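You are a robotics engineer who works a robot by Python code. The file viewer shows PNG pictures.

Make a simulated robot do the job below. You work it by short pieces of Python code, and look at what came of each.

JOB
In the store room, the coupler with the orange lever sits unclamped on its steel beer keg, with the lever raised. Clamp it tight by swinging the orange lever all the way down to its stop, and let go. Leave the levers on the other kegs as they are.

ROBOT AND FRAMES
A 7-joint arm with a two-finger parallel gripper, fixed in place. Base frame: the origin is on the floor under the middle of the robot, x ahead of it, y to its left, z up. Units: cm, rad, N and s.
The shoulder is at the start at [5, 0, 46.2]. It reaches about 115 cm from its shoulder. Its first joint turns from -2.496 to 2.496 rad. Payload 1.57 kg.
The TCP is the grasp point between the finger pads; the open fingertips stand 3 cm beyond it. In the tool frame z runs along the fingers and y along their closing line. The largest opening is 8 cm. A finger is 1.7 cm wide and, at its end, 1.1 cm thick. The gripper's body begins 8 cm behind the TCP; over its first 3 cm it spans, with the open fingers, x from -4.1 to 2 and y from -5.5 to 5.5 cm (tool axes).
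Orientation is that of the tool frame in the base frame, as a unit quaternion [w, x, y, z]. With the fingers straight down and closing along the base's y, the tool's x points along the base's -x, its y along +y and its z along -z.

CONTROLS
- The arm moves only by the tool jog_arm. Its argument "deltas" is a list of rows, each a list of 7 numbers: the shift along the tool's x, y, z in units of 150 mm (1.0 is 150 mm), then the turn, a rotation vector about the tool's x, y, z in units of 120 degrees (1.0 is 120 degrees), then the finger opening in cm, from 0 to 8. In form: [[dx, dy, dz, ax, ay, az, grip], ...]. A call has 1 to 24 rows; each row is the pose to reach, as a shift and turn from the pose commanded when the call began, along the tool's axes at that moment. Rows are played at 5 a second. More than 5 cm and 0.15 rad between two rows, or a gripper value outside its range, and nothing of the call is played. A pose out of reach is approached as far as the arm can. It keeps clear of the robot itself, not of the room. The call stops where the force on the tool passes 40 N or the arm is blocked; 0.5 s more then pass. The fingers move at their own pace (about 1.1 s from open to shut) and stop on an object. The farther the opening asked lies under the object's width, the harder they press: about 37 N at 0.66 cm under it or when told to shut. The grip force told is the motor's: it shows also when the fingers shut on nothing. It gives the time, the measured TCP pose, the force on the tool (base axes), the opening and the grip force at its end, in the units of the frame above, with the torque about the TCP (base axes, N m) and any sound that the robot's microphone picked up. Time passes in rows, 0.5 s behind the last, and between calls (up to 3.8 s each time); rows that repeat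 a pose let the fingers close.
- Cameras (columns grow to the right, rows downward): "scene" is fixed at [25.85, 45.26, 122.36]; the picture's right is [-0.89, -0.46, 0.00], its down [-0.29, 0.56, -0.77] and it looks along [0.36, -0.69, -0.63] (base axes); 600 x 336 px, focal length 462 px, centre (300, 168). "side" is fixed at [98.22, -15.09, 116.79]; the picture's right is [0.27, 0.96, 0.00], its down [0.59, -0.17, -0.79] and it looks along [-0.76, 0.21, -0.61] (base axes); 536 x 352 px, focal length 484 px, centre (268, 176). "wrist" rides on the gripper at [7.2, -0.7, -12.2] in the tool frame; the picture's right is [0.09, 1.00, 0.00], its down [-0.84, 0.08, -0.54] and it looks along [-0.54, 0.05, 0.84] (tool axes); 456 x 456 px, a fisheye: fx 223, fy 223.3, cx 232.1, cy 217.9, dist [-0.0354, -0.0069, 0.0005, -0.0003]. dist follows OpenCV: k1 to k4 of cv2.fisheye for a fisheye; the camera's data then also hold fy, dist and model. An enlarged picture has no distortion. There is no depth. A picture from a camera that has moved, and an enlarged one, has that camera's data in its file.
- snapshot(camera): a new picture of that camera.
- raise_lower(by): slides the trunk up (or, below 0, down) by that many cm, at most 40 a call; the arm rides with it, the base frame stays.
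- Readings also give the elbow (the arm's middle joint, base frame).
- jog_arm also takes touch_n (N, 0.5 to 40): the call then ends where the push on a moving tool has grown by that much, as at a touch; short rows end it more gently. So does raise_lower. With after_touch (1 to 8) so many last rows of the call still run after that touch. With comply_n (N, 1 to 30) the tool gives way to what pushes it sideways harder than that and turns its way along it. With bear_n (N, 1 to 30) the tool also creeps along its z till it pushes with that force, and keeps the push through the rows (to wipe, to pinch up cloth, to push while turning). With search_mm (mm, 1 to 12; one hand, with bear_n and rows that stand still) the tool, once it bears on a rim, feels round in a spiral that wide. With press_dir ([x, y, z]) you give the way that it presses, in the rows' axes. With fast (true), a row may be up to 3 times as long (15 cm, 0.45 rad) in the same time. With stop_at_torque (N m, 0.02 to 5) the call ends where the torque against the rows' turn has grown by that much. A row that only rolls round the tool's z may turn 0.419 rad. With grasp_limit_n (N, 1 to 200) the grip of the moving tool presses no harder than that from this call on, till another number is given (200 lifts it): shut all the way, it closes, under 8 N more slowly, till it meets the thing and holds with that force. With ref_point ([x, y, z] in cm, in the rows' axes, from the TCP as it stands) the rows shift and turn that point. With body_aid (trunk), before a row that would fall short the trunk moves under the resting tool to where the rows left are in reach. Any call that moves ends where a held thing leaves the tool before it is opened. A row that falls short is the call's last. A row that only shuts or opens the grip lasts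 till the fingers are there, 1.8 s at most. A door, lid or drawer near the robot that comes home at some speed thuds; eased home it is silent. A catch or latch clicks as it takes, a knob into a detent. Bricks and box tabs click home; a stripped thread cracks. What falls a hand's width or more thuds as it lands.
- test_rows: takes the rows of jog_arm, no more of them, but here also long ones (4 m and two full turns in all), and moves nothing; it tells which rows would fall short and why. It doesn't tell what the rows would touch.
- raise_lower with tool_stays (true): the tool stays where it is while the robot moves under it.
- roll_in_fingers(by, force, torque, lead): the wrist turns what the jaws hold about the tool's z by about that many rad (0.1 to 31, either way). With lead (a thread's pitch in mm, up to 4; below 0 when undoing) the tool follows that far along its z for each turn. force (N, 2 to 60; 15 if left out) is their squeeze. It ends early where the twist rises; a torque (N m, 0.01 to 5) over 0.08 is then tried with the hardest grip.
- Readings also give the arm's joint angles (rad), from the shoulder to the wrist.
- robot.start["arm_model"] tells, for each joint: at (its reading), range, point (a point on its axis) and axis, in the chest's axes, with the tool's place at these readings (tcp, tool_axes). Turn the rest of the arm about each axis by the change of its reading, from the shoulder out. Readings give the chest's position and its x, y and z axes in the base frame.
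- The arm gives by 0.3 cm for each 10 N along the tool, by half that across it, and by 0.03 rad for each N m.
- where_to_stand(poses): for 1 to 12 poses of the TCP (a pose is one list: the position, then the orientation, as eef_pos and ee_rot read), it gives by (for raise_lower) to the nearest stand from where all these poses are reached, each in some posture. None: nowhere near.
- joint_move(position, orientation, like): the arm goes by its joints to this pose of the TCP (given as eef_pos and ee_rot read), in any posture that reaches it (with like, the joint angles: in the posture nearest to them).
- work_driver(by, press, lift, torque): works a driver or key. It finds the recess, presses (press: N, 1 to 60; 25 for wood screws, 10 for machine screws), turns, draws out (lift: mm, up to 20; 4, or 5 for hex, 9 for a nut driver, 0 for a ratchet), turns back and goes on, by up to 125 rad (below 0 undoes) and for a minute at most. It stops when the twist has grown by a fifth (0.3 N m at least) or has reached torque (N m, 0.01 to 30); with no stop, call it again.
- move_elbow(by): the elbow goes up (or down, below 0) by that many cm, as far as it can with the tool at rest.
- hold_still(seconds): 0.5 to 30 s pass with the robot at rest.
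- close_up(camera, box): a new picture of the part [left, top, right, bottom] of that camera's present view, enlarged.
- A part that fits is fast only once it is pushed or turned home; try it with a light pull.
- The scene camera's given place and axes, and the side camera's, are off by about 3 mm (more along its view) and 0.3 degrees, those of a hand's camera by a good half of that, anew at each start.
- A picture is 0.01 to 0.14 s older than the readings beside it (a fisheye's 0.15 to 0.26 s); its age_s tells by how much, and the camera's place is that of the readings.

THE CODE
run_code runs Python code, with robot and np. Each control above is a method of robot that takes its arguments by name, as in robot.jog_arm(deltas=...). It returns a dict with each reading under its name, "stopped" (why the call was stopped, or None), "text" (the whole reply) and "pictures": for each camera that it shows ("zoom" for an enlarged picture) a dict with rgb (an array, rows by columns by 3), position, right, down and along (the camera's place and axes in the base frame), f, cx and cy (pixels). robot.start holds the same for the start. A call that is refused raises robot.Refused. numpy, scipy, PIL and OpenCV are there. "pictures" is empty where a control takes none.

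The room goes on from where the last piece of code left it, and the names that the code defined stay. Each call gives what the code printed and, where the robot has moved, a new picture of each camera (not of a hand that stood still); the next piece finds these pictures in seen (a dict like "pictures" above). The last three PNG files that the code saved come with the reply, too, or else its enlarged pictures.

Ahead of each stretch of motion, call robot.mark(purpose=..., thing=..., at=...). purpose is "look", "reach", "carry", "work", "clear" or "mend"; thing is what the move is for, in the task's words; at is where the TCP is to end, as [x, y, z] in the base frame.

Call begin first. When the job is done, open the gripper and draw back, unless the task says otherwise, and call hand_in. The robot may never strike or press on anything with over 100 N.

Request:
begin()

```text
The code runs in /workdir/runs/start0.
t: 0.0
eef_pos: [45.33, -14.11, 79.36]
ee_rot: [-0.001, 0.0, 1.0, 0.0]
ft_force: [0.9, 0.4, -1.0]
wrist_torque: [-0.01, 0.02, 0.05]
gripper_width: 8.01
finger_force: 0.1
joint angles: [0.216, 0.052, 0.068, 0.284, -0.138, 0.613, -0.274]
elbow: [21.77, -7.5, 105.68]
trunk travel left (down, up): [-18.2, 2.8]
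chest position: [0.04, 0.08, 54.58]
chest axes: [[1.0, 0.0, -0.0009], [0.0, 1.0, -0.0004], [0.0009, 0.0004, 1.0]]
at 0 s; pictures: scene, wrist, side
```

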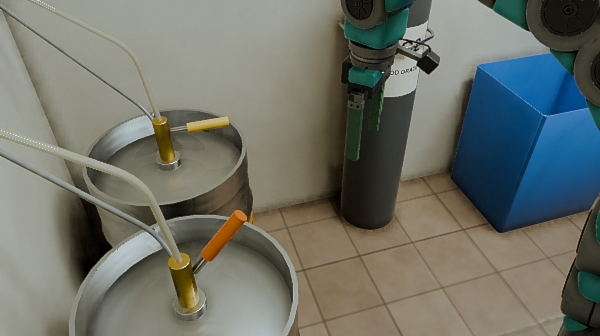

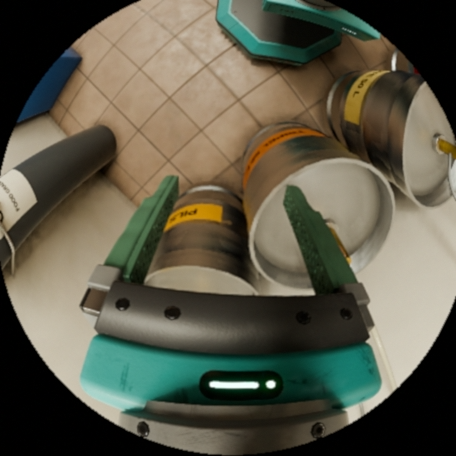

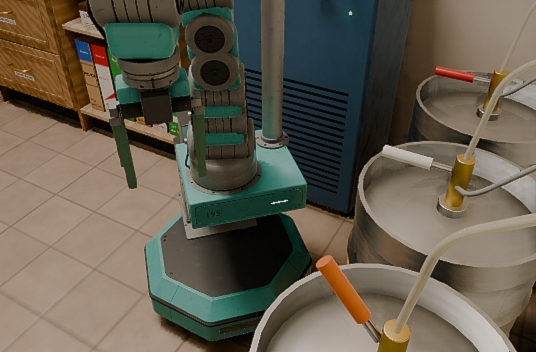

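```python
from PIL import Image
print(robot.start.keys())
print(robot.start['arm_model'])
for k,p in robot.start['pictures'].items():
    print(k,{a:b for a,b in p.items() if a!='rgb'})
a=robot.close_up(camera='scene',box=[155,200,275,330])
b=robot.close_up(camera='side',box=[300,240,430,352])
za=a['pictures']['zoom'];zb=b['pictures']['zoom']
for z,n in((za,'a'),(zb,'b')):
    print({k:v for k,v in z.items() if k!='rgb'},z['rgb'].shape)
    Image.fromarray(z['rgb']).save(n+'.png')
```

```text
dict_keys(['stopped', 'text', 't', 'eef_pos', 'ee_rot', 'ft_force', 'wrist_torque', 'gripper_width', 'finger_force', 'joint angles', 'elbow', 'trunk travel left (down, up)', 'chest position', 'chest axes', 'pictures', 'arm_model'])
{'at': [0.2159, 0.05271, 0.06789, 0.28501, -0.13858, 0.61313, -0.27332], 'range': [[-2.46091, 2.46091], [-0.41888, 0.64577], [-0.62832, 0.62832], [-0.29671, 0.64577], [-2.86234, 2.86234], [-0.68068, 0.68068], [-3.00197, 3.00197]], 'point': [[4.96, -0.02, -8.47], [6.05, -0.27, 14.38], [8.14, -1.24, 28.58], [22.13, -7.76, 51.15], [28.81, -9.64, 53.06], [45.19, -14.25, 46.43], [45.2, -14.24, 40.43]], 'axis': [[0.0009, 0.0004, -1.0], [0.6426, 2.9304, 0.0016], [1.9295, -0.423, -0.3136], [0.9317, 3.8528, 0.5365], [0.9279, -0.2614, 0.266], [0.8128, 2.8878, 0.003], [0.001, 0.0008, -1.0]], 'slides': [False, False, False, False, False, False, False], 'tcp': [45.21, -14.23, 24.93], 'tool_axes': [[-1.0, 0.001, -0.001], [0.001, 1.0, 0.0008], [0.001, 0.0008, -1.0]]}
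scene {'position': array([ 25.85,  45.26, 122.36]), 'right': array([-0.8856, -0.4645,  0.    ]), 'down': array([-0.2943,  0.5612, -0.7736]), 'along': array([ 0.3593, -0.6851, -0.6337]), 'f': 461.6, 'cx': 300.0, 'cy': 168.0, 'age_s': 0.072}
wrist {'position': array([ 38.32, -14.82,  91.68]), 'right': array([-9.030e-02,  9.959e-01,  4.000e-04]), 'down': array([0.8374, 0.0756, 0.5412]), 'along': array([ 0.539 ,  0.0492, -0.8408]), 'f': 223.0, 'cx': 232.1, 'cy': 217.9, 'fy': 223.3, 'dist': array([-0.0354, -0.0069,  0.0005, -0.0003]), 'model': 'fisheye', 'age_s': 0.169}
side {'position': array([ 98.22, -15.09, 116.79]), 'right': array([0.2712, 0.9625, 0.    ]), 'down': array([ 0.5893, -0.166 , -0.7907]), 'along': array([-0.761 ,  0.2144, -0.6122]), 'f': 483.6, 'cx': 268.0, 'cy': 176.0, 'age_s': 0.082}
{'position': array([ 25.85,  45.26, 122.36]), 'right': array([-0.8856, -0.4645,  0.    ]), 'down': array([-0.2943,  0.5612, -0.7736]), 'along': array([ 0.3593, -0.6851, -0.6337]), 'f': 1193.0, 'cx': 519.7, 'cy': -82.7, 'age_s': 0.072} (336, 600, 3)
{'position': array([ 98.22, -15.09, 116.79]), 'right': array([0.2712, 0.9625, 0.    ]), 'down': array([ 0.5893, -0.166 , -0.7907]), 'along': array([-0.761 ,  0.2144, -0.6122]), 'f': 1519.7, 'cx': -36.9, 'cy': -201.1, 'age_s': 0.082} (352, 536, 3)
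at 0 s; pictures: a.png, b.png
```

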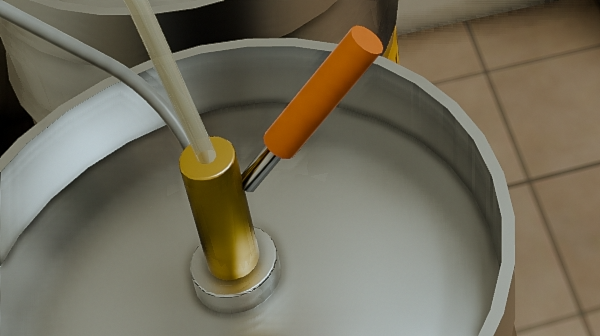

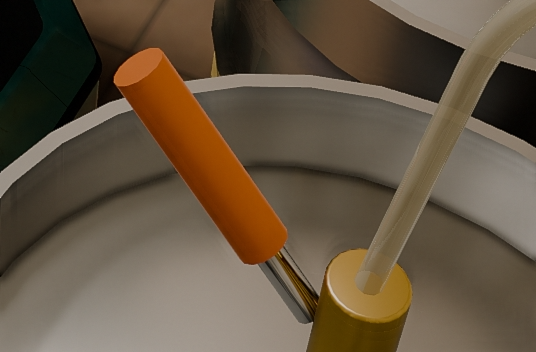

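```python
def cu(cam,box,n,scale=2):
    z=robot.close_up(camera=cam,box=box)['pictures']['zoom']
    im=Image.fromarray(z['rgb']); im=im.resize((im.width*scale,im.height*scale),Image.LANCZOS); im.save(n+'.png')
    print(n,{k:v for k,v in z.items() if k in('f','cx','cy')})
    return z
z1=cu('scene',[160,205,270,290],'z1')
z2=cu('side',[305,245,425,352],'z2')
z3=cu('scene',[140,100,240,180],'z3')
```

```text
z1 {'f': 1824.6, 'cx': 636.0, 'cy': -146.3}
z2 {'f': 1590.8, 'cx': -51.1, 'cy': -227.0}
z3 {'f': 1938.6, 'cx': 762.0, 'cy': 285.6}
at 0 s; pictures: z1.png, z2.png, z3.png
```

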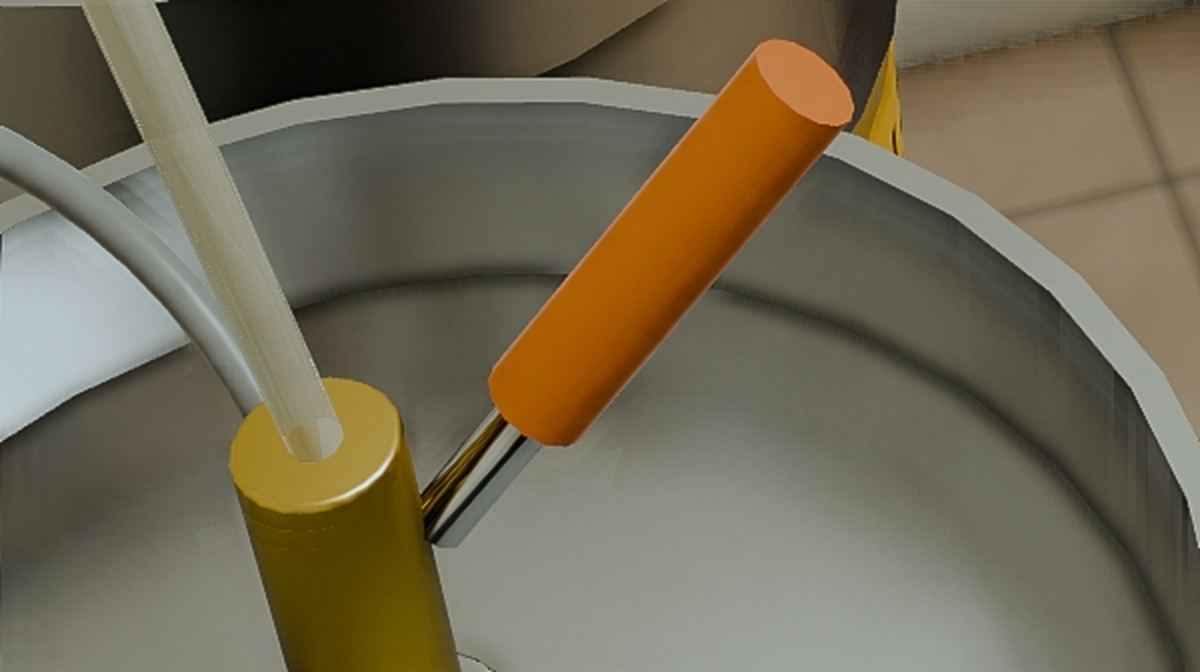

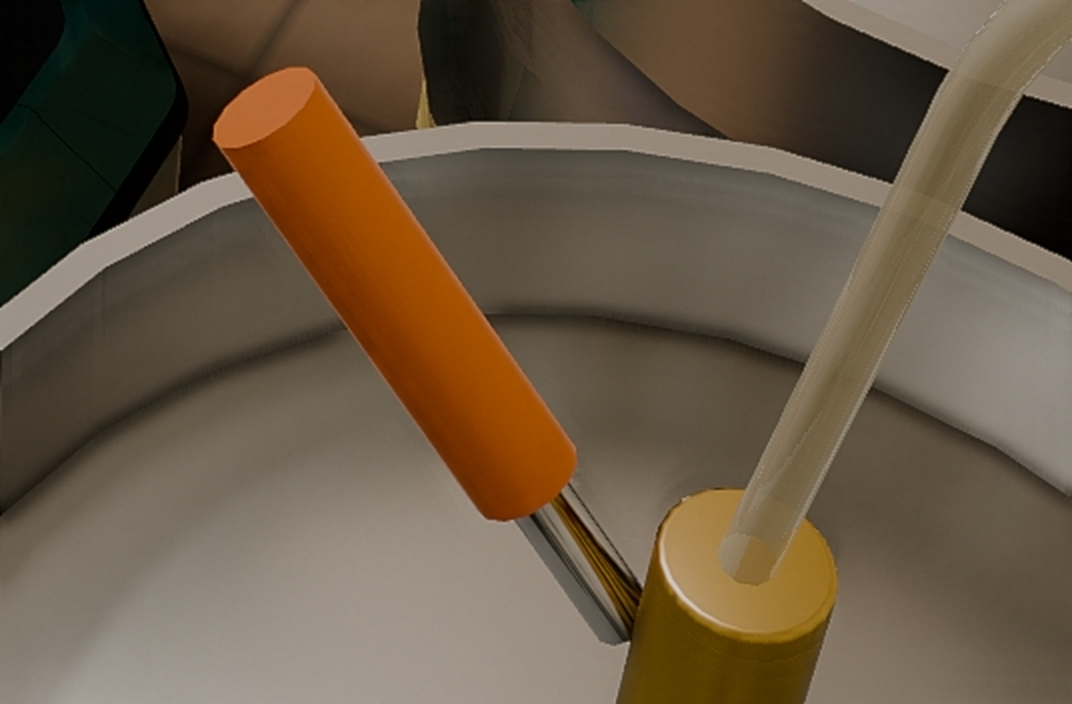

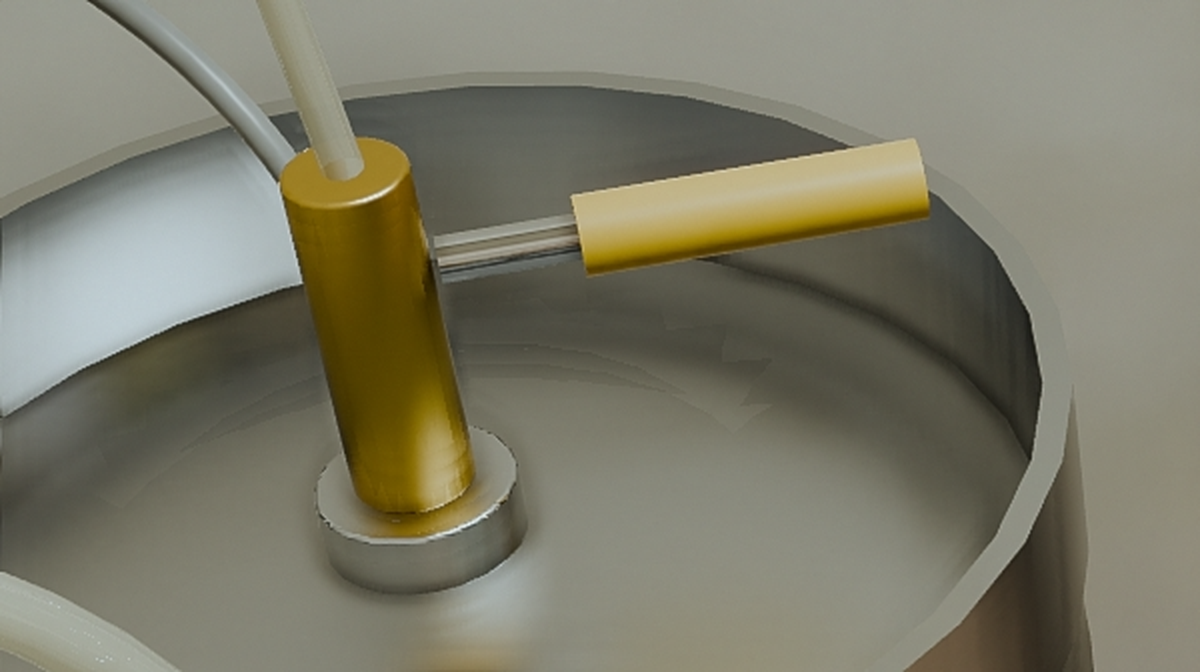

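```python
z4=cu('side',[370,130,490,225],'z4')
z5=cu('side',[425,55,525,125],'z5')
```

```text
z4 {'f': 1791.7, 'cx': -332.3, 'cy': 170.4}
z5 {'f': 2431.6, 'cx': -772.9, 'cy': 608.5}
at 0 s; pictures: z4.png, z5.png
```

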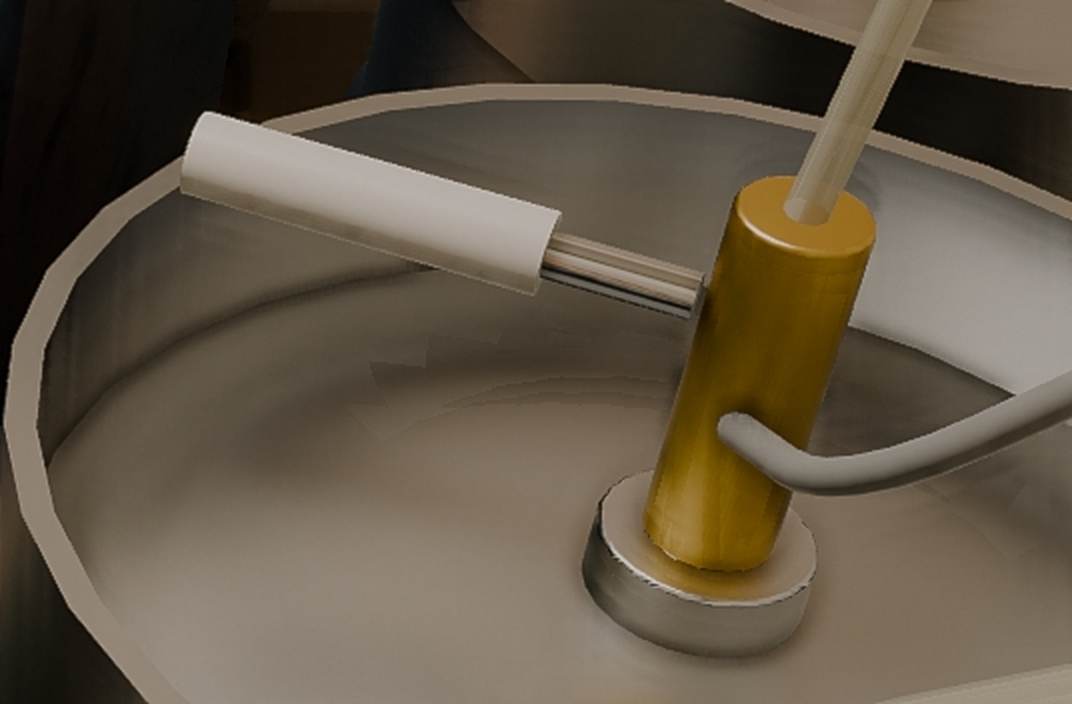

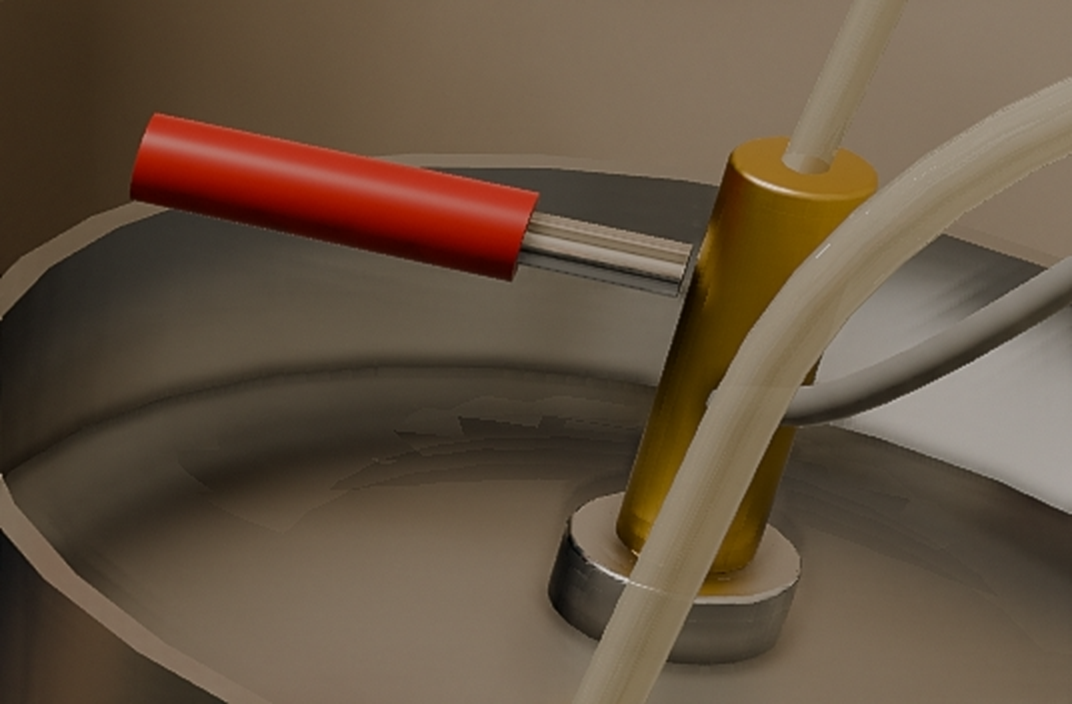

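```python
def ray(z,u,v,s=2):
    u=(u+0.5)/s-0.5; v=(v+0.5)/s-0.5
    d=z['along']+z['right']*(u-z['cx'])/z['f']+z['down']*(v-z['cy'])/z['f']
    return np.array(z['position']),d/np.linalg.norm(d)
def tri(rs):
    A=np.zeros((3,3));b=np.zeros(3)
    for o,d in rs:
        M=np.eye(3)-np.outer(d,d);A+=M;b+=M@o
    p=np.linalg.solve(A,b)
    return p,[np.linalg.norm(np.cross(p-o,d)) for o,d in rs]
def proj(z,p,s=2):
    q=np.array(p)-z['position']; w=q@z['along']
    return np.stack([((q@z['right'])/w*z['f']+z['cx']+.5)*s-.5,((q@z['down'])/w*z['f']+z['cy']+.5)*s-.5],-1)
np.set_printoptions(precision=3,suppress=True)
P={}
for n,p1,p2 in [('tip',(805,83),(266,108)),('base',(533,405),(527,478)),('rod',(435,525),(620,620)),('top',(316,445),(747,563))]:
    P[n],e=tri([ray(z1,*p1),ray(z2,*p2)]);print(n,P[n],e)
d=P['tip']-P['base'];print(np.linalg.norm(d),d/np.linalg.norm(d),np.degrees(np.arctan2(d[2],np.hypot(*d[:2]))),np.degrees(np.arctan2(d[1],d[0])))
d=P['tip']-P['rod'];print(np.linalg.norm(d),d/np.linalg.norm(d))
d=P['tip']-P['top'];print(np.degrees(np.arctan2(d[1],d[0])))
```

```text
tip [58.725  3.396 69.538] [np.float64(0.21106081469216226), np.float64(0.21106081469215557)]
base [63.293  7.957 61.879] [np.float64(0.16719732774685694), np.float64(0.16719732774685778)]
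rod [65.078  9.677 58.762] [np.float64(0.13678515123744908), np.float64(0.13678515123745003)]
top [66.499 11.147 62.196] [np.float64(0.20668077742072144), np.float64(0.20668077742073154)]
10.016381001658205 [-0.456 -0.455  0.765] 49.87003155471938 -135.04866161210649
13.997985636267442 [-0.454 -0.449  0.77 ]
-135.08644932385226
at 0 s; pictures: none, as the robot has not moved
```

```python
from scipy.optimize import least_squares
# handle radius
o,d=ray(z1,757,46);print('r',np.linalg.norm(np.cross(P['tip']-o,d)));o,d=ray(z1,850,118);print('r',np.linalg.norm(np.cross(P['tip']-o,d)))
# rim: mid of the top face
rim1=[(520,90),(295,113),(720,110),(960,205),(1065,282),(1145,380),(100,200)]
rim2=[(470,136),(640,137),(780,163),(230,190),(100,255),(0,328),(1000,245)]
def fr(x):
    r=[]
    for z,pts in((z1,rim1),(z2,rim2)):
        for p in pts:
            o,d=ray(z,*p);q=o+d*(x[2]-o[2])/d[2];r.append(np.hypot(q[0]-x[0],q[1]-x[1])-x[3])
    for p in [(508,220),(505,290)]:
        o,d=ray(za,*p,s=1);q=o+d*(x[2]-o[2])/d[2];r.append(np.hypot(q[0]-x[0],q[1]-x[1])-x[3])
    return r
s=least_squares(fr,[66,11,55,19]);print(s.x,s.fun)
# collar top for orange
for zz in np.arange(48,56,1.):print(zz,proj(za,[66.5,11.15,zz],1))
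# neighbours
def fitn(z,top,hinge,base,tip,col,x0,colz):
    def f(x):
        c=x[:3];h=np.array([np.cos(x[3]),np.sin(x[3]),0]);u=h*np.cos(x[4])+np.array([0,0,np.sin(x[4])])
        H=c+2.05*h-[0,0,3.4]
        return np.concatenate([proj(z,c)-top,proj(z,H)-hinge,proj(z,H+4*u)-base,proj(z,H+14*u)-tip,proj(z,c-[0,0,colz])-col])
    s=least_squares(f,x0);print(s.x[:3],np.degrees(s.x[3:]),s.fun)
for cz in (10,10.5,11):
    fitn(z3,(345,173),(437,259),(581,235),(922,178),(416,484),[80,-25,55,-2.6,0],cz)
    fitn(z4,(804,215),(698,294),(547,252),(196,153),(708,535),[30,30,55,-1.6,0],cz)
    fitn(z5,(802,170),(685,269),(525,237),(146,156),(685,548),[0,50,55,-1.6,0],cz)
```

```text
r 1.1450318606435705
r 1.2663691180639856
[66.3   10.928 53.11  19.15 ] [ 0.186  0.256  0.186  0.129  0.175  0.073 -0.657 -0.047  0.136  0.165
 -0.257 -0.33  -0.297  0.173  0.006  0.101]
48.0 [237.131 287.68 ]
49.0 [235.011 279.532]
50.0 [232.859 271.261]
51.0 [230.674 262.864]
52.0 [228.455 254.338]
53.0 [226.203 245.68 ]
54.0 [223.915 236.887]
55.0 [221.591 227.956]
[ 91.107 -14.176  67.519] [-118.332  -10.569] [-3.559  1.432  4.364 -0.32   4.29  -0.553 -1.791  0.058 -3.333 -0.69 ]
[41.03  37.445 66.917] [-148.502   -9.289] [ 4.24   0.765 -3.634  0.624 -4.265 -0.601  1.947  0.111  1.665 -0.965]
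[10.802 67.487 66.011] [-107.666   14.028] [  4.765  -9.858  -5.843  19.932   2.217  12.829  -4.261  -5.376   3.192
 -17.906]
[ 94.278 -17.101  64.837] [-124.325   -6.9  ] [-2.52   1.28   3.408 -0.477  2.281 -0.389 -0.899  0.071 -2.289 -0.541]
[38.235 39.978 64.491] [-143.239   -5.937] [ 3.144  0.632 -2.608  0.308 -2.149 -0.351  1.022  0.086  0.529 -0.723]
[ 8.735 69.494 64.571] [-146.253   -4.945] [ 3.785 -1.031 -2.412  2.123 -2.321 -0.233  1.354  0.129 -0.478 -0.982]
[ 97.069 -19.693  62.511] [-132.209   -1.744] [-1.473 -0.174  2.742  0.016 -0.057  0.265 -0.341 -0.047 -0.879 -0.057]
[35.651 42.308 62.28 ] [-136.769   -1.589] [ 2.134 -0.417 -1.869  0.455  0.149  0.281  0.359 -0.02  -0.849 -0.293]
[ 4.638 73.331 62.191] [-137.905   -1.304] [ 2.737 -1.27  -1.632  1.767 -0.172 -0.09   0.668  0.15  -1.687 -0.537]
at 0 s; pictures: none, as the robot has not moved
```

```python
from scipy.spatial.transform import Rotation as R, Slerp
def q2R(q): return R.from_quat([q[1],q[2],q[3],q[0]])
def R2q(r): q=r.as_quat(); return [q[3],q[0],q[1],q[2]]
cmd_p=np.array(robot.start['eef_pos']);cmd_R=q2R(robot.start['ee_rot'])
def mkrows(poses,p0=None,R0=None):
    p0=cmd_p if p0 is None else p0; R0=cmd_R if R0 is None else R0
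    return [[*map(float,R0.inv().apply(p-p0)/15),*map(float,(R0.inv()*r).as_rotvec()/np.radians(120)),float(g)] for p,r,g in poses]
H=np.array([65.06,9.70,58.8]);hd=np.radians(-135);h=np.array([np.cos(hd),np.sin(hd),0]);Z=np.array([0,0,1.])
ax=np.cross(-Z,h)
def u(a): return h*np.cos(np.radians(a))+Z*np.sin(np.radians(a))
def toolR(tilt):
    z=-u(90-tilt);return R.from_matrix(np.column_stack([np.cross(ax,z),ax,z]))
Lg=11.5
for t0 in (-10,0,10):
    G=H+Lg*u(50)
    poses=[(G+8*u(90-t0),toolR(t0),6),(G,toolR(t0),6)]+[(H+Lg*u(a),toolR(t0+50-a),0) for a in range(45,-11,-5)]
    print(t0,robot.test_rows(deltas=mkrows(poses))['text'])
# hose
for p1,p2 in [((152,198),(428,262))]:
    print(tri([ray(robot.start['pictures']['scene'],*p1,s=1),ray(robot.start['pictures']['side'],*p2,s=1)]))
```

```text
-10 would fall short: row 1 (row 1: joint 6 at its end (1 is at the shoulder); short by 5.7 cm and 0.192 rad; another posture of the arm reaches the last pose; with body_aid the robot looks for a place from which the rows are in reach)
0 every row is in reach
10 every row is in reach
(array([67.805, 11.798, 76.455]), [np.float64(0.10140144624273732), np.float64(0.10140144624274935)])
at 0 s; pictures: scene, wrist, side
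```

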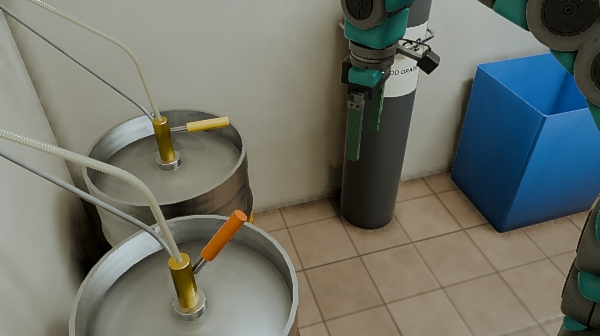

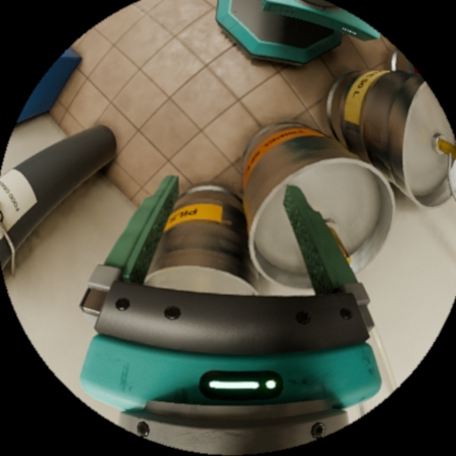

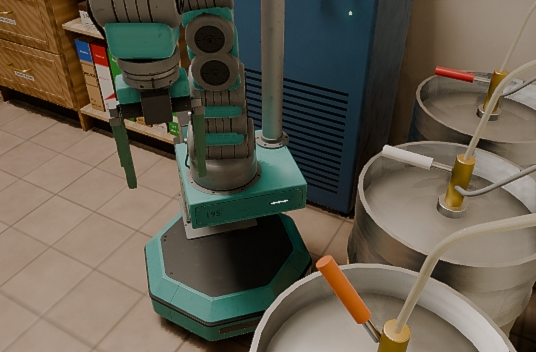

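```python
def show(r): print(r['text'])
def go(poses,**k):
    global cmd_p,cmd_R
    r=robot.jog_arm(deltas=mkrows(poses),**k)
    if r['stopped'] is None: cmd_p,cmd_R=np.array(poses[-1][0]),poses[-1][1]
    else: cmd_p,cmd_R=np.array(r['eef_pos']),q2R(r['ee_rot'])
    show(r);print('cmd',cmd_p,np.array(R2q(cmd_R)));return r
t0=5
G=H+Lg*u(50);pre=G+8*u(60)
c1=pre+6*u(30)
sl=Slerp([0,1],R.concatenate([cmd_R,toolR(t0)]))
N=12;poses=[]
for i in range(1,N+1):
    t=i/N;s=t*t*(3-2*t)
    m=(cmd_p+pre)/2+[0,0,1.5]
    poses.append(((1-s)**2*cmd_p+2*s*(1-s)*m+s*s*pre,sl(s),8-2*s))
tr=robot.test_rows(deltas=mkrows(poses))['text'];print(tr)
if 'every row' in tr:
    robot.mark(purpose='reach',thing='orange lever',at=G.tolist())
    r=go(poses)
```

```text
every row is in reach
t: 3.7
eef_pos: [57.01, 1.49, 74.81]
ee_rot: [0.04, -0.383, 0.923, 0.015]
ft_force: [0.2, 0.1, 0.1]
wrist_torque: [-0.01, -0.02, 0.01]
gripper_width: 5.92
finger_force: 0.0
joint angles: [-0.096, 0.119, 0.063, 0.257, -0.063, 0.562, -0.747]
elbow: [31.3, -1.29, 102.34]
joints allow a turn about the tool's z of: [3.84, -2.269]
trunk travel left (down, up): [-18.2, 2.8]
chest position: [0.07, 0.11, 54.58]
chest axes: [[1.0, 0.0, -0.0016], [0.0, 1.0, -0.0009], [0.0016, 0.0009, 1.0]]
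cmd [57.005  1.645 74.538] [ 0.04  -0.382  0.923  0.017]
at 4 s; pictures: scene, wrist, side
```

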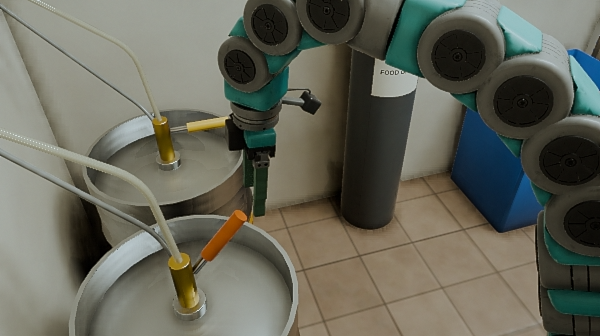

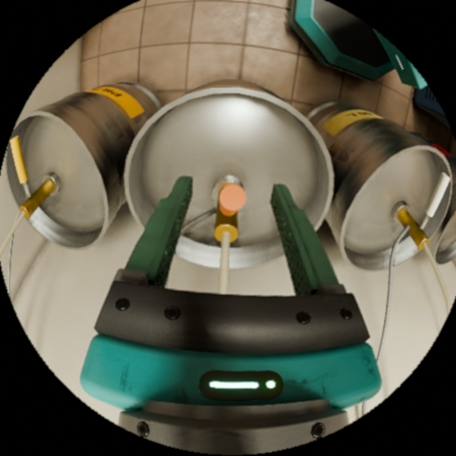

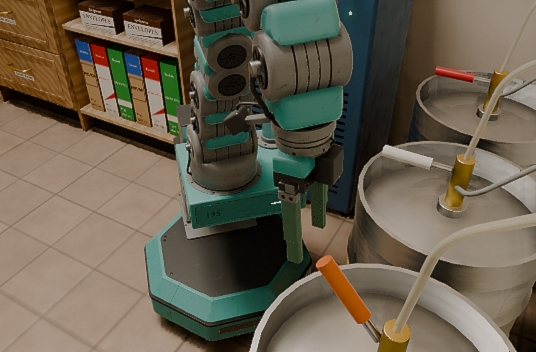

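```python
from PIL import ImageDraw
w=cu('wrist',[170,140,295,265],'w')
im=Image.open('w.png');dr=ImageDraw.Draw(im)
tp=np.array(r['eef_pos']);tR=q2R(r['ee_rot'])
for n,p in list(P.items())+[('f1',tp+tR.apply([0,2.96,3])),('f2',tp+tR.apply([0,-2.96,3]))]:
    x,y=proj(w,p);print(n,x,y);dr.ellipse([x-4,y-4,x+4,y+4],outline='blue')
im.save('w.png')
```

```text
w {'f': 752.0, 'cx': 226.5, 'cy': 286.7}
tip 453.23239782326254 445.9021546142318
base 427.66497364823516 509.4685227291697
rod 420.16639238274564 519.0905863299473
top 409.6821995339437 689.0548215007502
f1 721.2008072883258 404.09645267153815
f2 188.14972055137918 359.48305820065343
at 4 s; pictures: w.png
```

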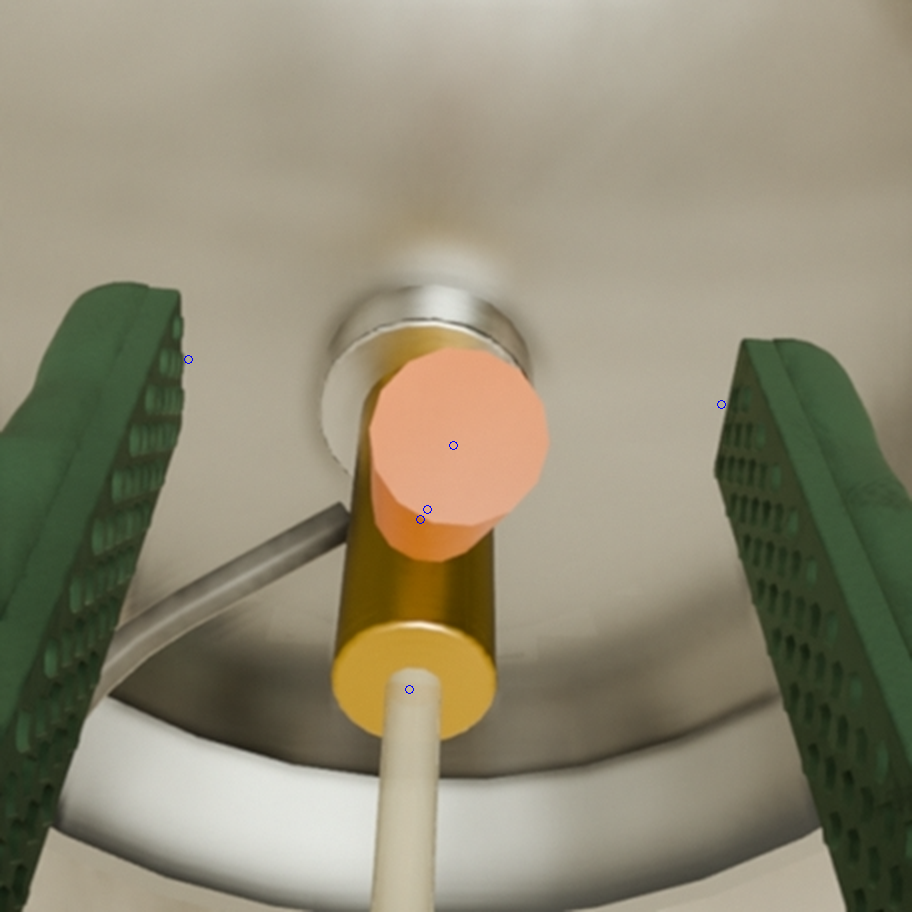

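```python
cmd_p=cmd_p+0.6*(np.array(r['eef_pos'])-cmd_p)
H=H+0.1*ax+0.1*h-0.1*Z
G=H+Lg*u(50)
N=6;p0=cmd_p.copy();poses=[]
for i in range(1,N+1):
    t=i/N;s=t*t*(3-2*t);poses.append((p0+(G-p0)*s,toolR(t0),6-1*s))
poses.append((G,toolR(t0),0))
robot.mark(purpose='reach',thing='orange lever',at=G.tolist())
r=go(poses)
```

```text
t: 5.9
eef_pos: [59.76, 4.53, 67.43]
ee_rot: [0.039, -0.384, 0.922, 0.016]
ft_force: [-3.0, 1.9, 0.2]
wrist_torque: [0.0, -0.08, 0.02]
gripper_width: 2.36
finger_force: 37.0
joint angles: [-0.122, 0.143, 0.052, 0.295, -0.038, 0.489, -0.71]
elbow: [34.76, 0.79, 99.37]
joints allow a turn about the tool's z of: [3.84, -2.443]
trunk travel left (down, up): [-18.2, 2.8]
chest position: [0.04, 0.04, 54.58]
chest axes: [[1.0, 0.0002, -0.0015], [-0.0002, 1.0, -0.0013], [0.0015, 0.0013, 1.0]]
cmd [59.692  4.473 67.51 ] [ 0.04  -0.382  0.923  0.017]
at 6 s; pictures: scene, wrist, side
```

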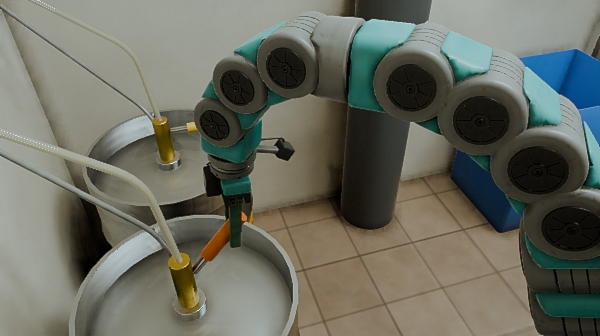

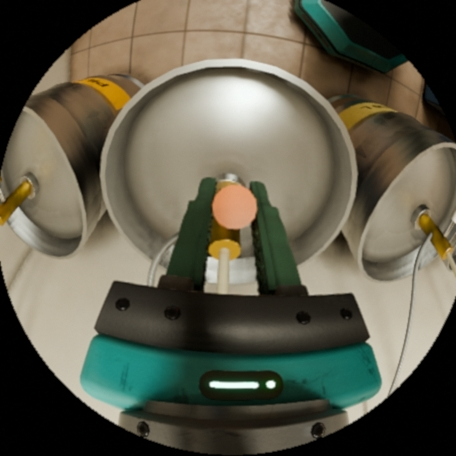

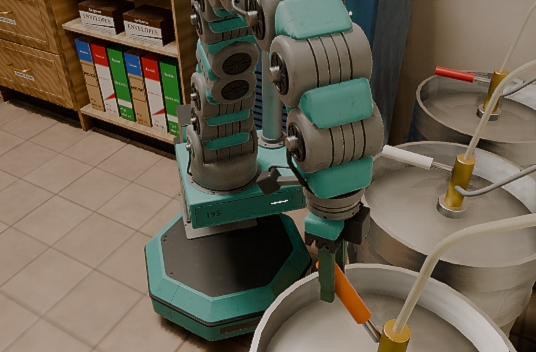

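```python
H=H+0.03*ax
def arc(a,g=0): return (H+Lg*u(a),toolR(t0+50-a),g)
def rep(r):
    p=np.array(r['eef_pos'])-H;a=np.degrees(np.arctan2(p[2],p@h));F=np.array(r['ft_force'])
    print('angle',a,'radius',np.hypot(p[2],p@h),'F radial/tang/side',F@u(a),F@u(a+90),F@ax)
N=20
poses=[arc(50-50*(lambda t:t*t*(3-2*t))(i/N)) for i in range(1,N+1)]
tr=robot.test_rows(deltas=mkrows(poses))['text'];print(tr)
if 'every row' in tr:
    robot.mark(purpose='work',thing='orange lever',at=poses[-1][0].tolist())
    r=go(poses);rep(r)
```

```text
every row is in reach
t: 10.4
eef_pos: [56.84, 1.6, 58.84]
ee_rot: [0.427, -0.343, 0.819, 0.174]
ft_force: [2.9, 3.2, 0.3]
wrist_torque: [-0.25, -0.28, -0.28]
gripper_width: 2.36
finger_force: 37.1
joint angles: [0.251, 0.075, 0.552, 0.564, -0.314, 0.11, -1.223]
elbow: [23.16, -22.89, 84.59]
joints allow a turn about the tool's z of: [5.411, -2.094]
trunk travel left (down, up): [-18.2, 2.8]
chest position: [0.14, -0.01, 54.5]
chest axes: [[1.0, 0.0002, -0.0011], [-0.0002, 1.0, -0.0002], [0.0011, 0.0002, 1.0]]
cmd [56.766  1.589 58.7  ] [ 0.427 -0.339  0.819  0.177]
angle 0.7011381889643318 radius 11.440839281547794 F radial/tang/side -4.309357351343388 0.3527594342079321 0.21213203435596423
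at 10 s; pictures: scene, wrist, side
```

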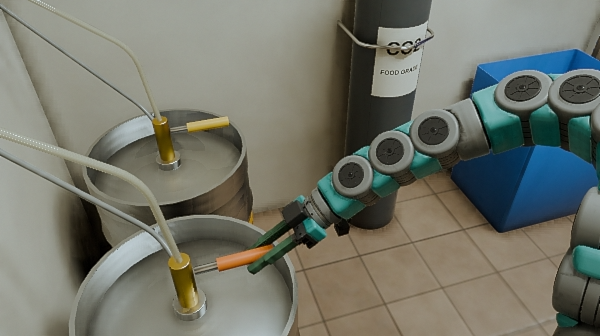

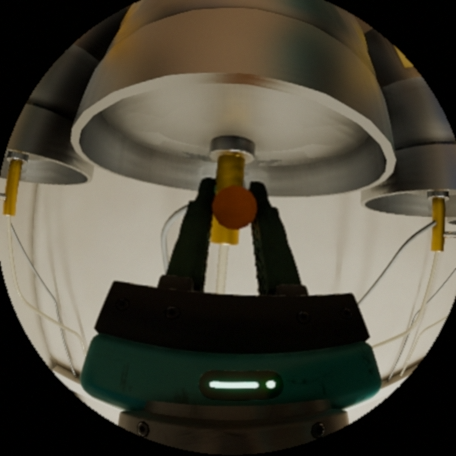

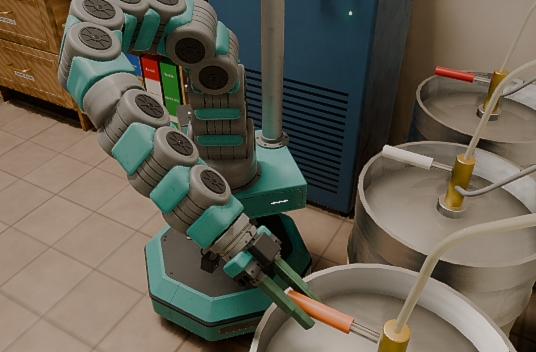

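```python
Lg=11.45
poses=[arc(a) for a in np.arange(-0.75,-7.6,-0.75)]
tr=robot.test_rows(deltas=mkrows(poses))['text'];print(tr)
if 'every row' in tr:
    robot.mark(purpose='work',thing='orange lever',at=arc(-1)[0].tolist())
    r=go(poses,touch_n=15);rep(r)
```

```text
every row is in reach
t: 12.0
eef_pos: [56.87, 1.63, 58.51]
ee_rot: [0.448, -0.336, 0.808, 0.183]
ft_force: [2.8, 2.8, 6.2]
wrist_torque: [0.03, 0.27, 0.25]
gripper_width: 2.36
finger_force: 36.2
joint angles: [0.286, 0.086, 0.571, 0.572, -0.225, 0.099, -1.363]
elbow: [22.63, -23.71, 83.4]
joints allow a turn about the tool's z of: [5.411, -1.745]
trunk travel left (down, up): [-18.1, 2.9]
chest position: [-0.04, 0.07, 54.62]
chest axes: [[1.0, 0.0001, -0.0007], [-0.0001, 1.0, -0.0002], [0.0007, 0.0002, 1.0]]
stopped in row 6: the force on the tool changed by as much as was asked; the commanded pose now lies on the row's line, as far along as the tool got
cmd [56.87  1.63 58.51] [ 0.448 -0.336  0.808  0.183]
angle -0.9550459424537209 radius 11.399139824898253 F radial/tang/side -4.0625890123204 6.133137086106388 -3.9206092260473956e-16
at 12 s; pictures: scene, wrist, side
```

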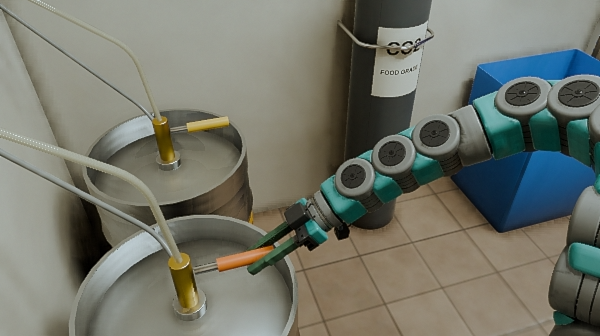

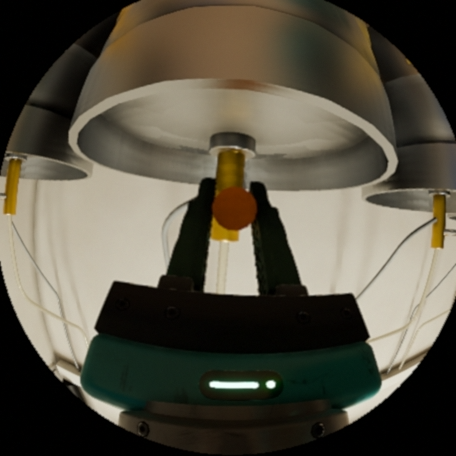

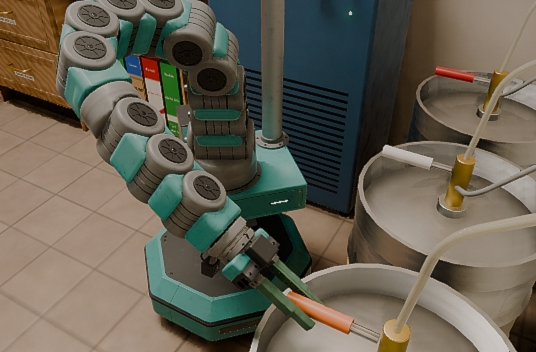

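```python
y1=cu('scene',[160,215,280,300],'y1')
y2=cu('side',[275,255,415,352],'y2')
def overlay(z,n,top,angs=(0,-5)):
    im=Image.open(n+'.png');dr=ImageDraw.Draw(im)
    Hh=top+2.05*h-3.4*Z
    for a,c in zip(angs,('blue','red')):
        for L in (0,4,14):
            x,y=proj(z,Hh+L*u(a));dr.ellipse([x-4,y-4,x+4,y+4],outline=c)
    im.save(n+'.png')
overlay(y1,'y1',P['top']);overlay(y2,'y2',P['top'])
def angle_single(z,top,base,tip):
    o,d=ray(z,*top);c=o+d*(62.2-o[2])/d[2]
    q=[]
    for p in (base,tip):
        o,d=ray(z,*p);q.append(o+d*((c-o)@ax)/(d@ax))
    v=q[1]-q[0];return np.degrees(np.arctan2(v[2],v@h)),np.linalg.norm(v)
print(angle_single(z3,(345,173),(581,235),(922,178)),angle_single(z4,(804,215),(547,252),(196,153)),angle_single(z5,(802,170),(525,237),(146,156)))
```

```text
y1 {'f': 1824.6, 'cx': 616.2, 'cy': -185.8}
y2 {'f': 1754.8, 'cx': -11.4, 'cy': -286.7}
(np.float64(0.017180336078017475), np.float64(9.951340706959439)) (np.float64(-0.44697908608491427), np.float64(9.912937752924377)) (np.float64(0.01580698988490401), np.float64(9.89788291847789))
at 12 s; pictures: y1.png, y2.png
```

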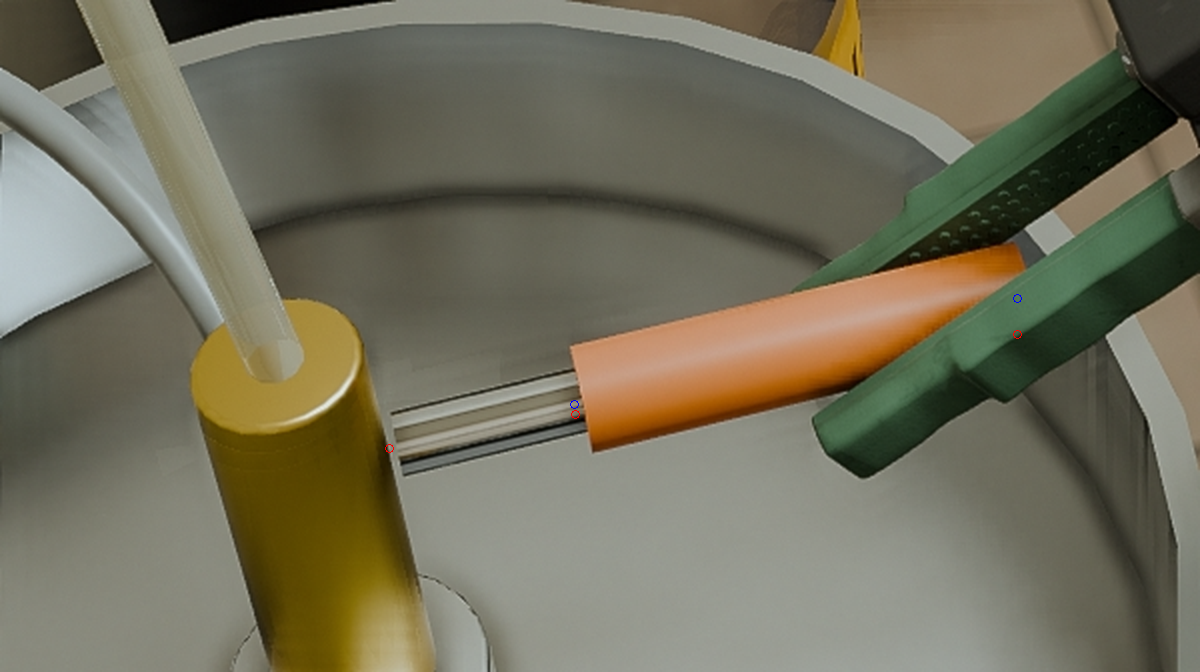

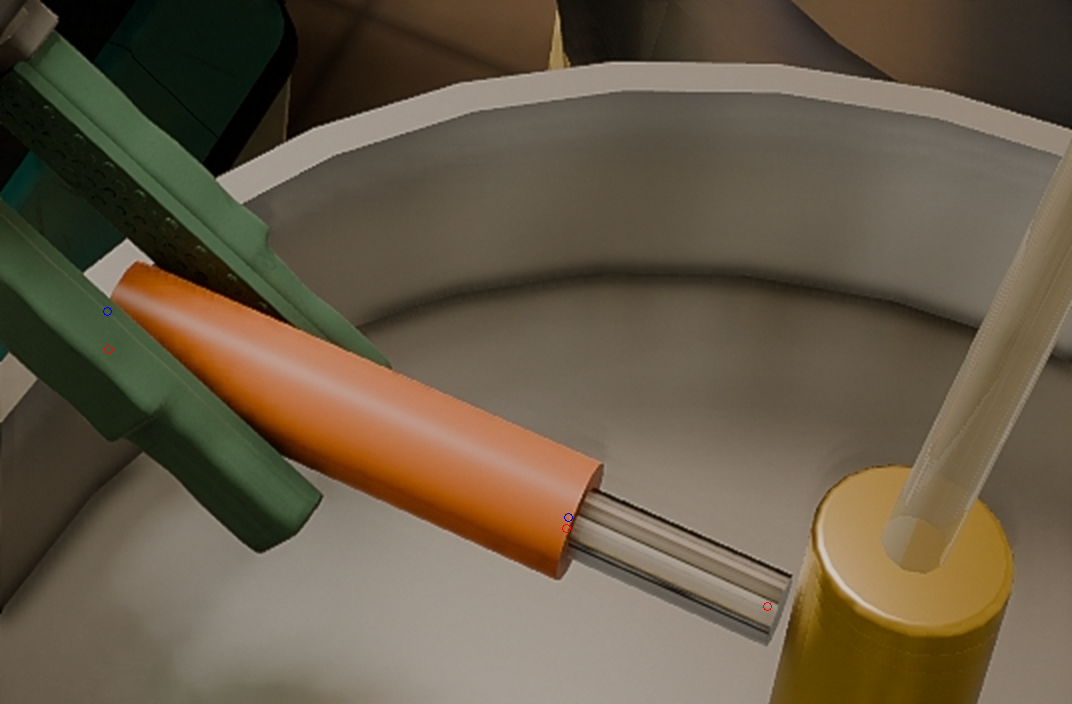

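```python
p0=cmd_p.copy();R0=cmd_R;end=p0+13*u(60)
poses=[(p0,R0,7)]
N=8
for i in range(1,N+1):
    t=i/N;s=t*t*(3-2*t);poses.append((p0+(end-p0)*s,R0,8))
tr=robot.test_rows(deltas=mkrows(poses))['text'];print(tr)
if 'every row' in tr:
    robot.mark(purpose='clear',thing='orange lever',at=end.tolist())
    r=go(poses)
    y1=cu('scene',[160,215,280,300],'y1');y2=cu('side',[275,255,415,352],'y2')
    overlay(y1,'y1',P['top'],(0,));overlay(y2,'y2',P['top'],(0,))
```

```text
every row is in reach
t: 16.1
eef_pos: [52.1, -3.1, 69.5]
ee_rot: [0.453, -0.333, 0.805, 0.189]
ft_force: [-0.3, 0.2, -1.1]
wrist_torque: [0.01, 0.01, -0.01]
gripper_width: 7.99
finger_force: 0.1
joint angles: [0.384, 0.003, 0.522, 0.536, -0.082, 0.218, -1.312]
elbow: [14.53, -23.02, 90.6]
joints allow a turn about the tool's z of: [5.061, -1.92]
trunk travel left (down, up): [-18.1, 2.9]
chest position: [-0.06, 0.05, 54.61]
chest axes: [[1.0, 0.0, -0.0004], [0.0, 1.0, 0.0001], [0.0004, -0.0001, 1.0]]
cmd [52.274 -2.966 69.768] [ 0.448 -0.336  0.808  0.183]
y1 {'f': 1824.6, 'cx': 616.2, 'cy': -185.8}
y2 {'f': 1754.8, 'cx': -11.4, 'cy': -286.7}
at 16 s; pictures: scene, wrist, side, y1.png, y2.png
```

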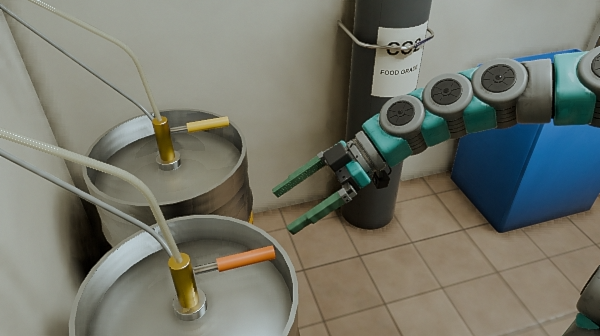

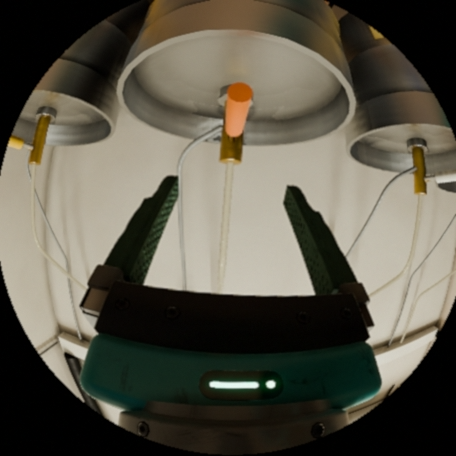

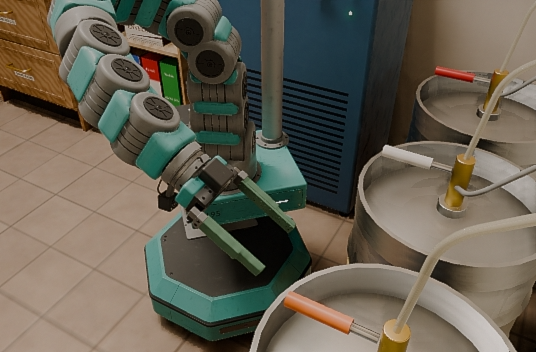

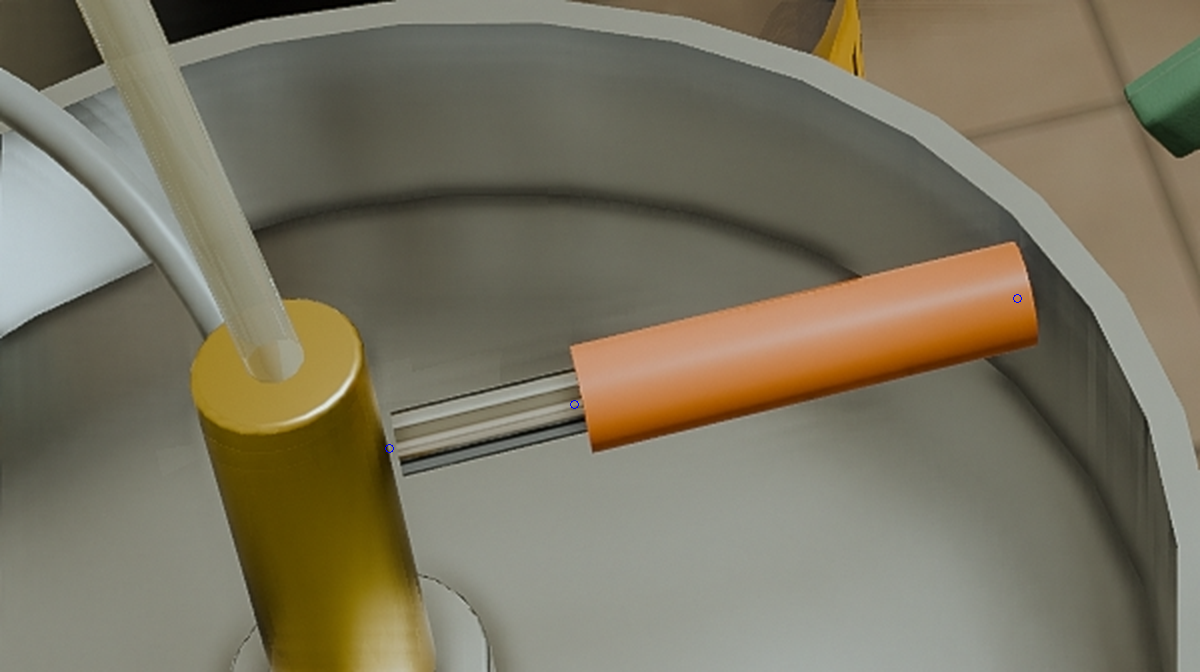

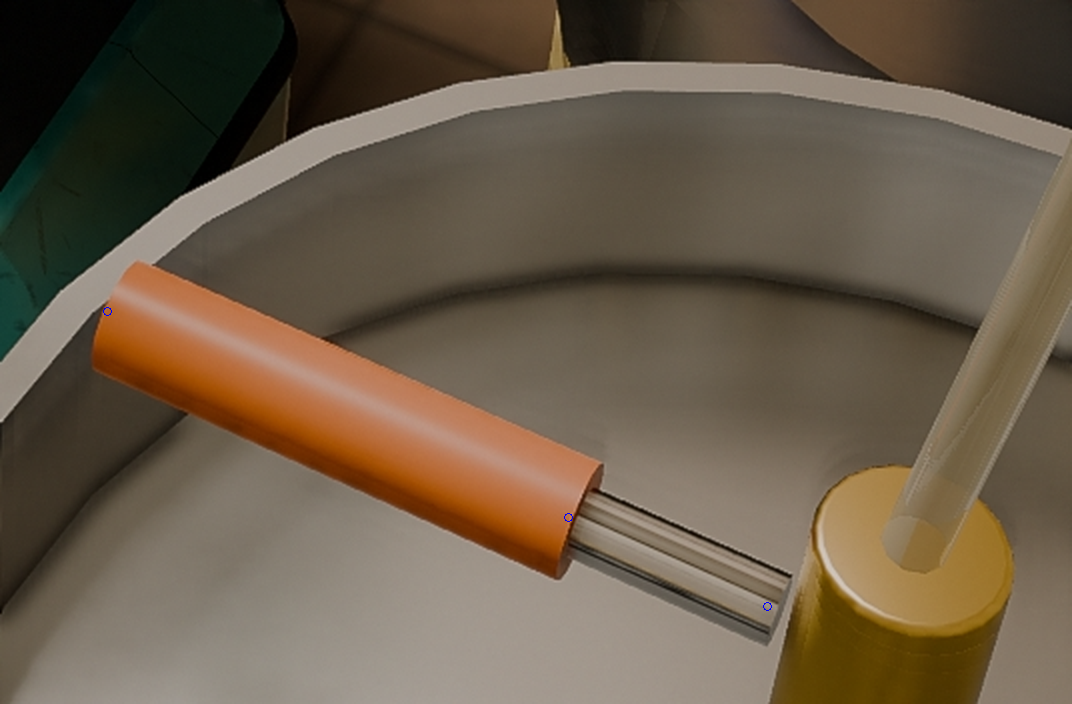

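Request:
hand_in()

```text
Handed in.
```

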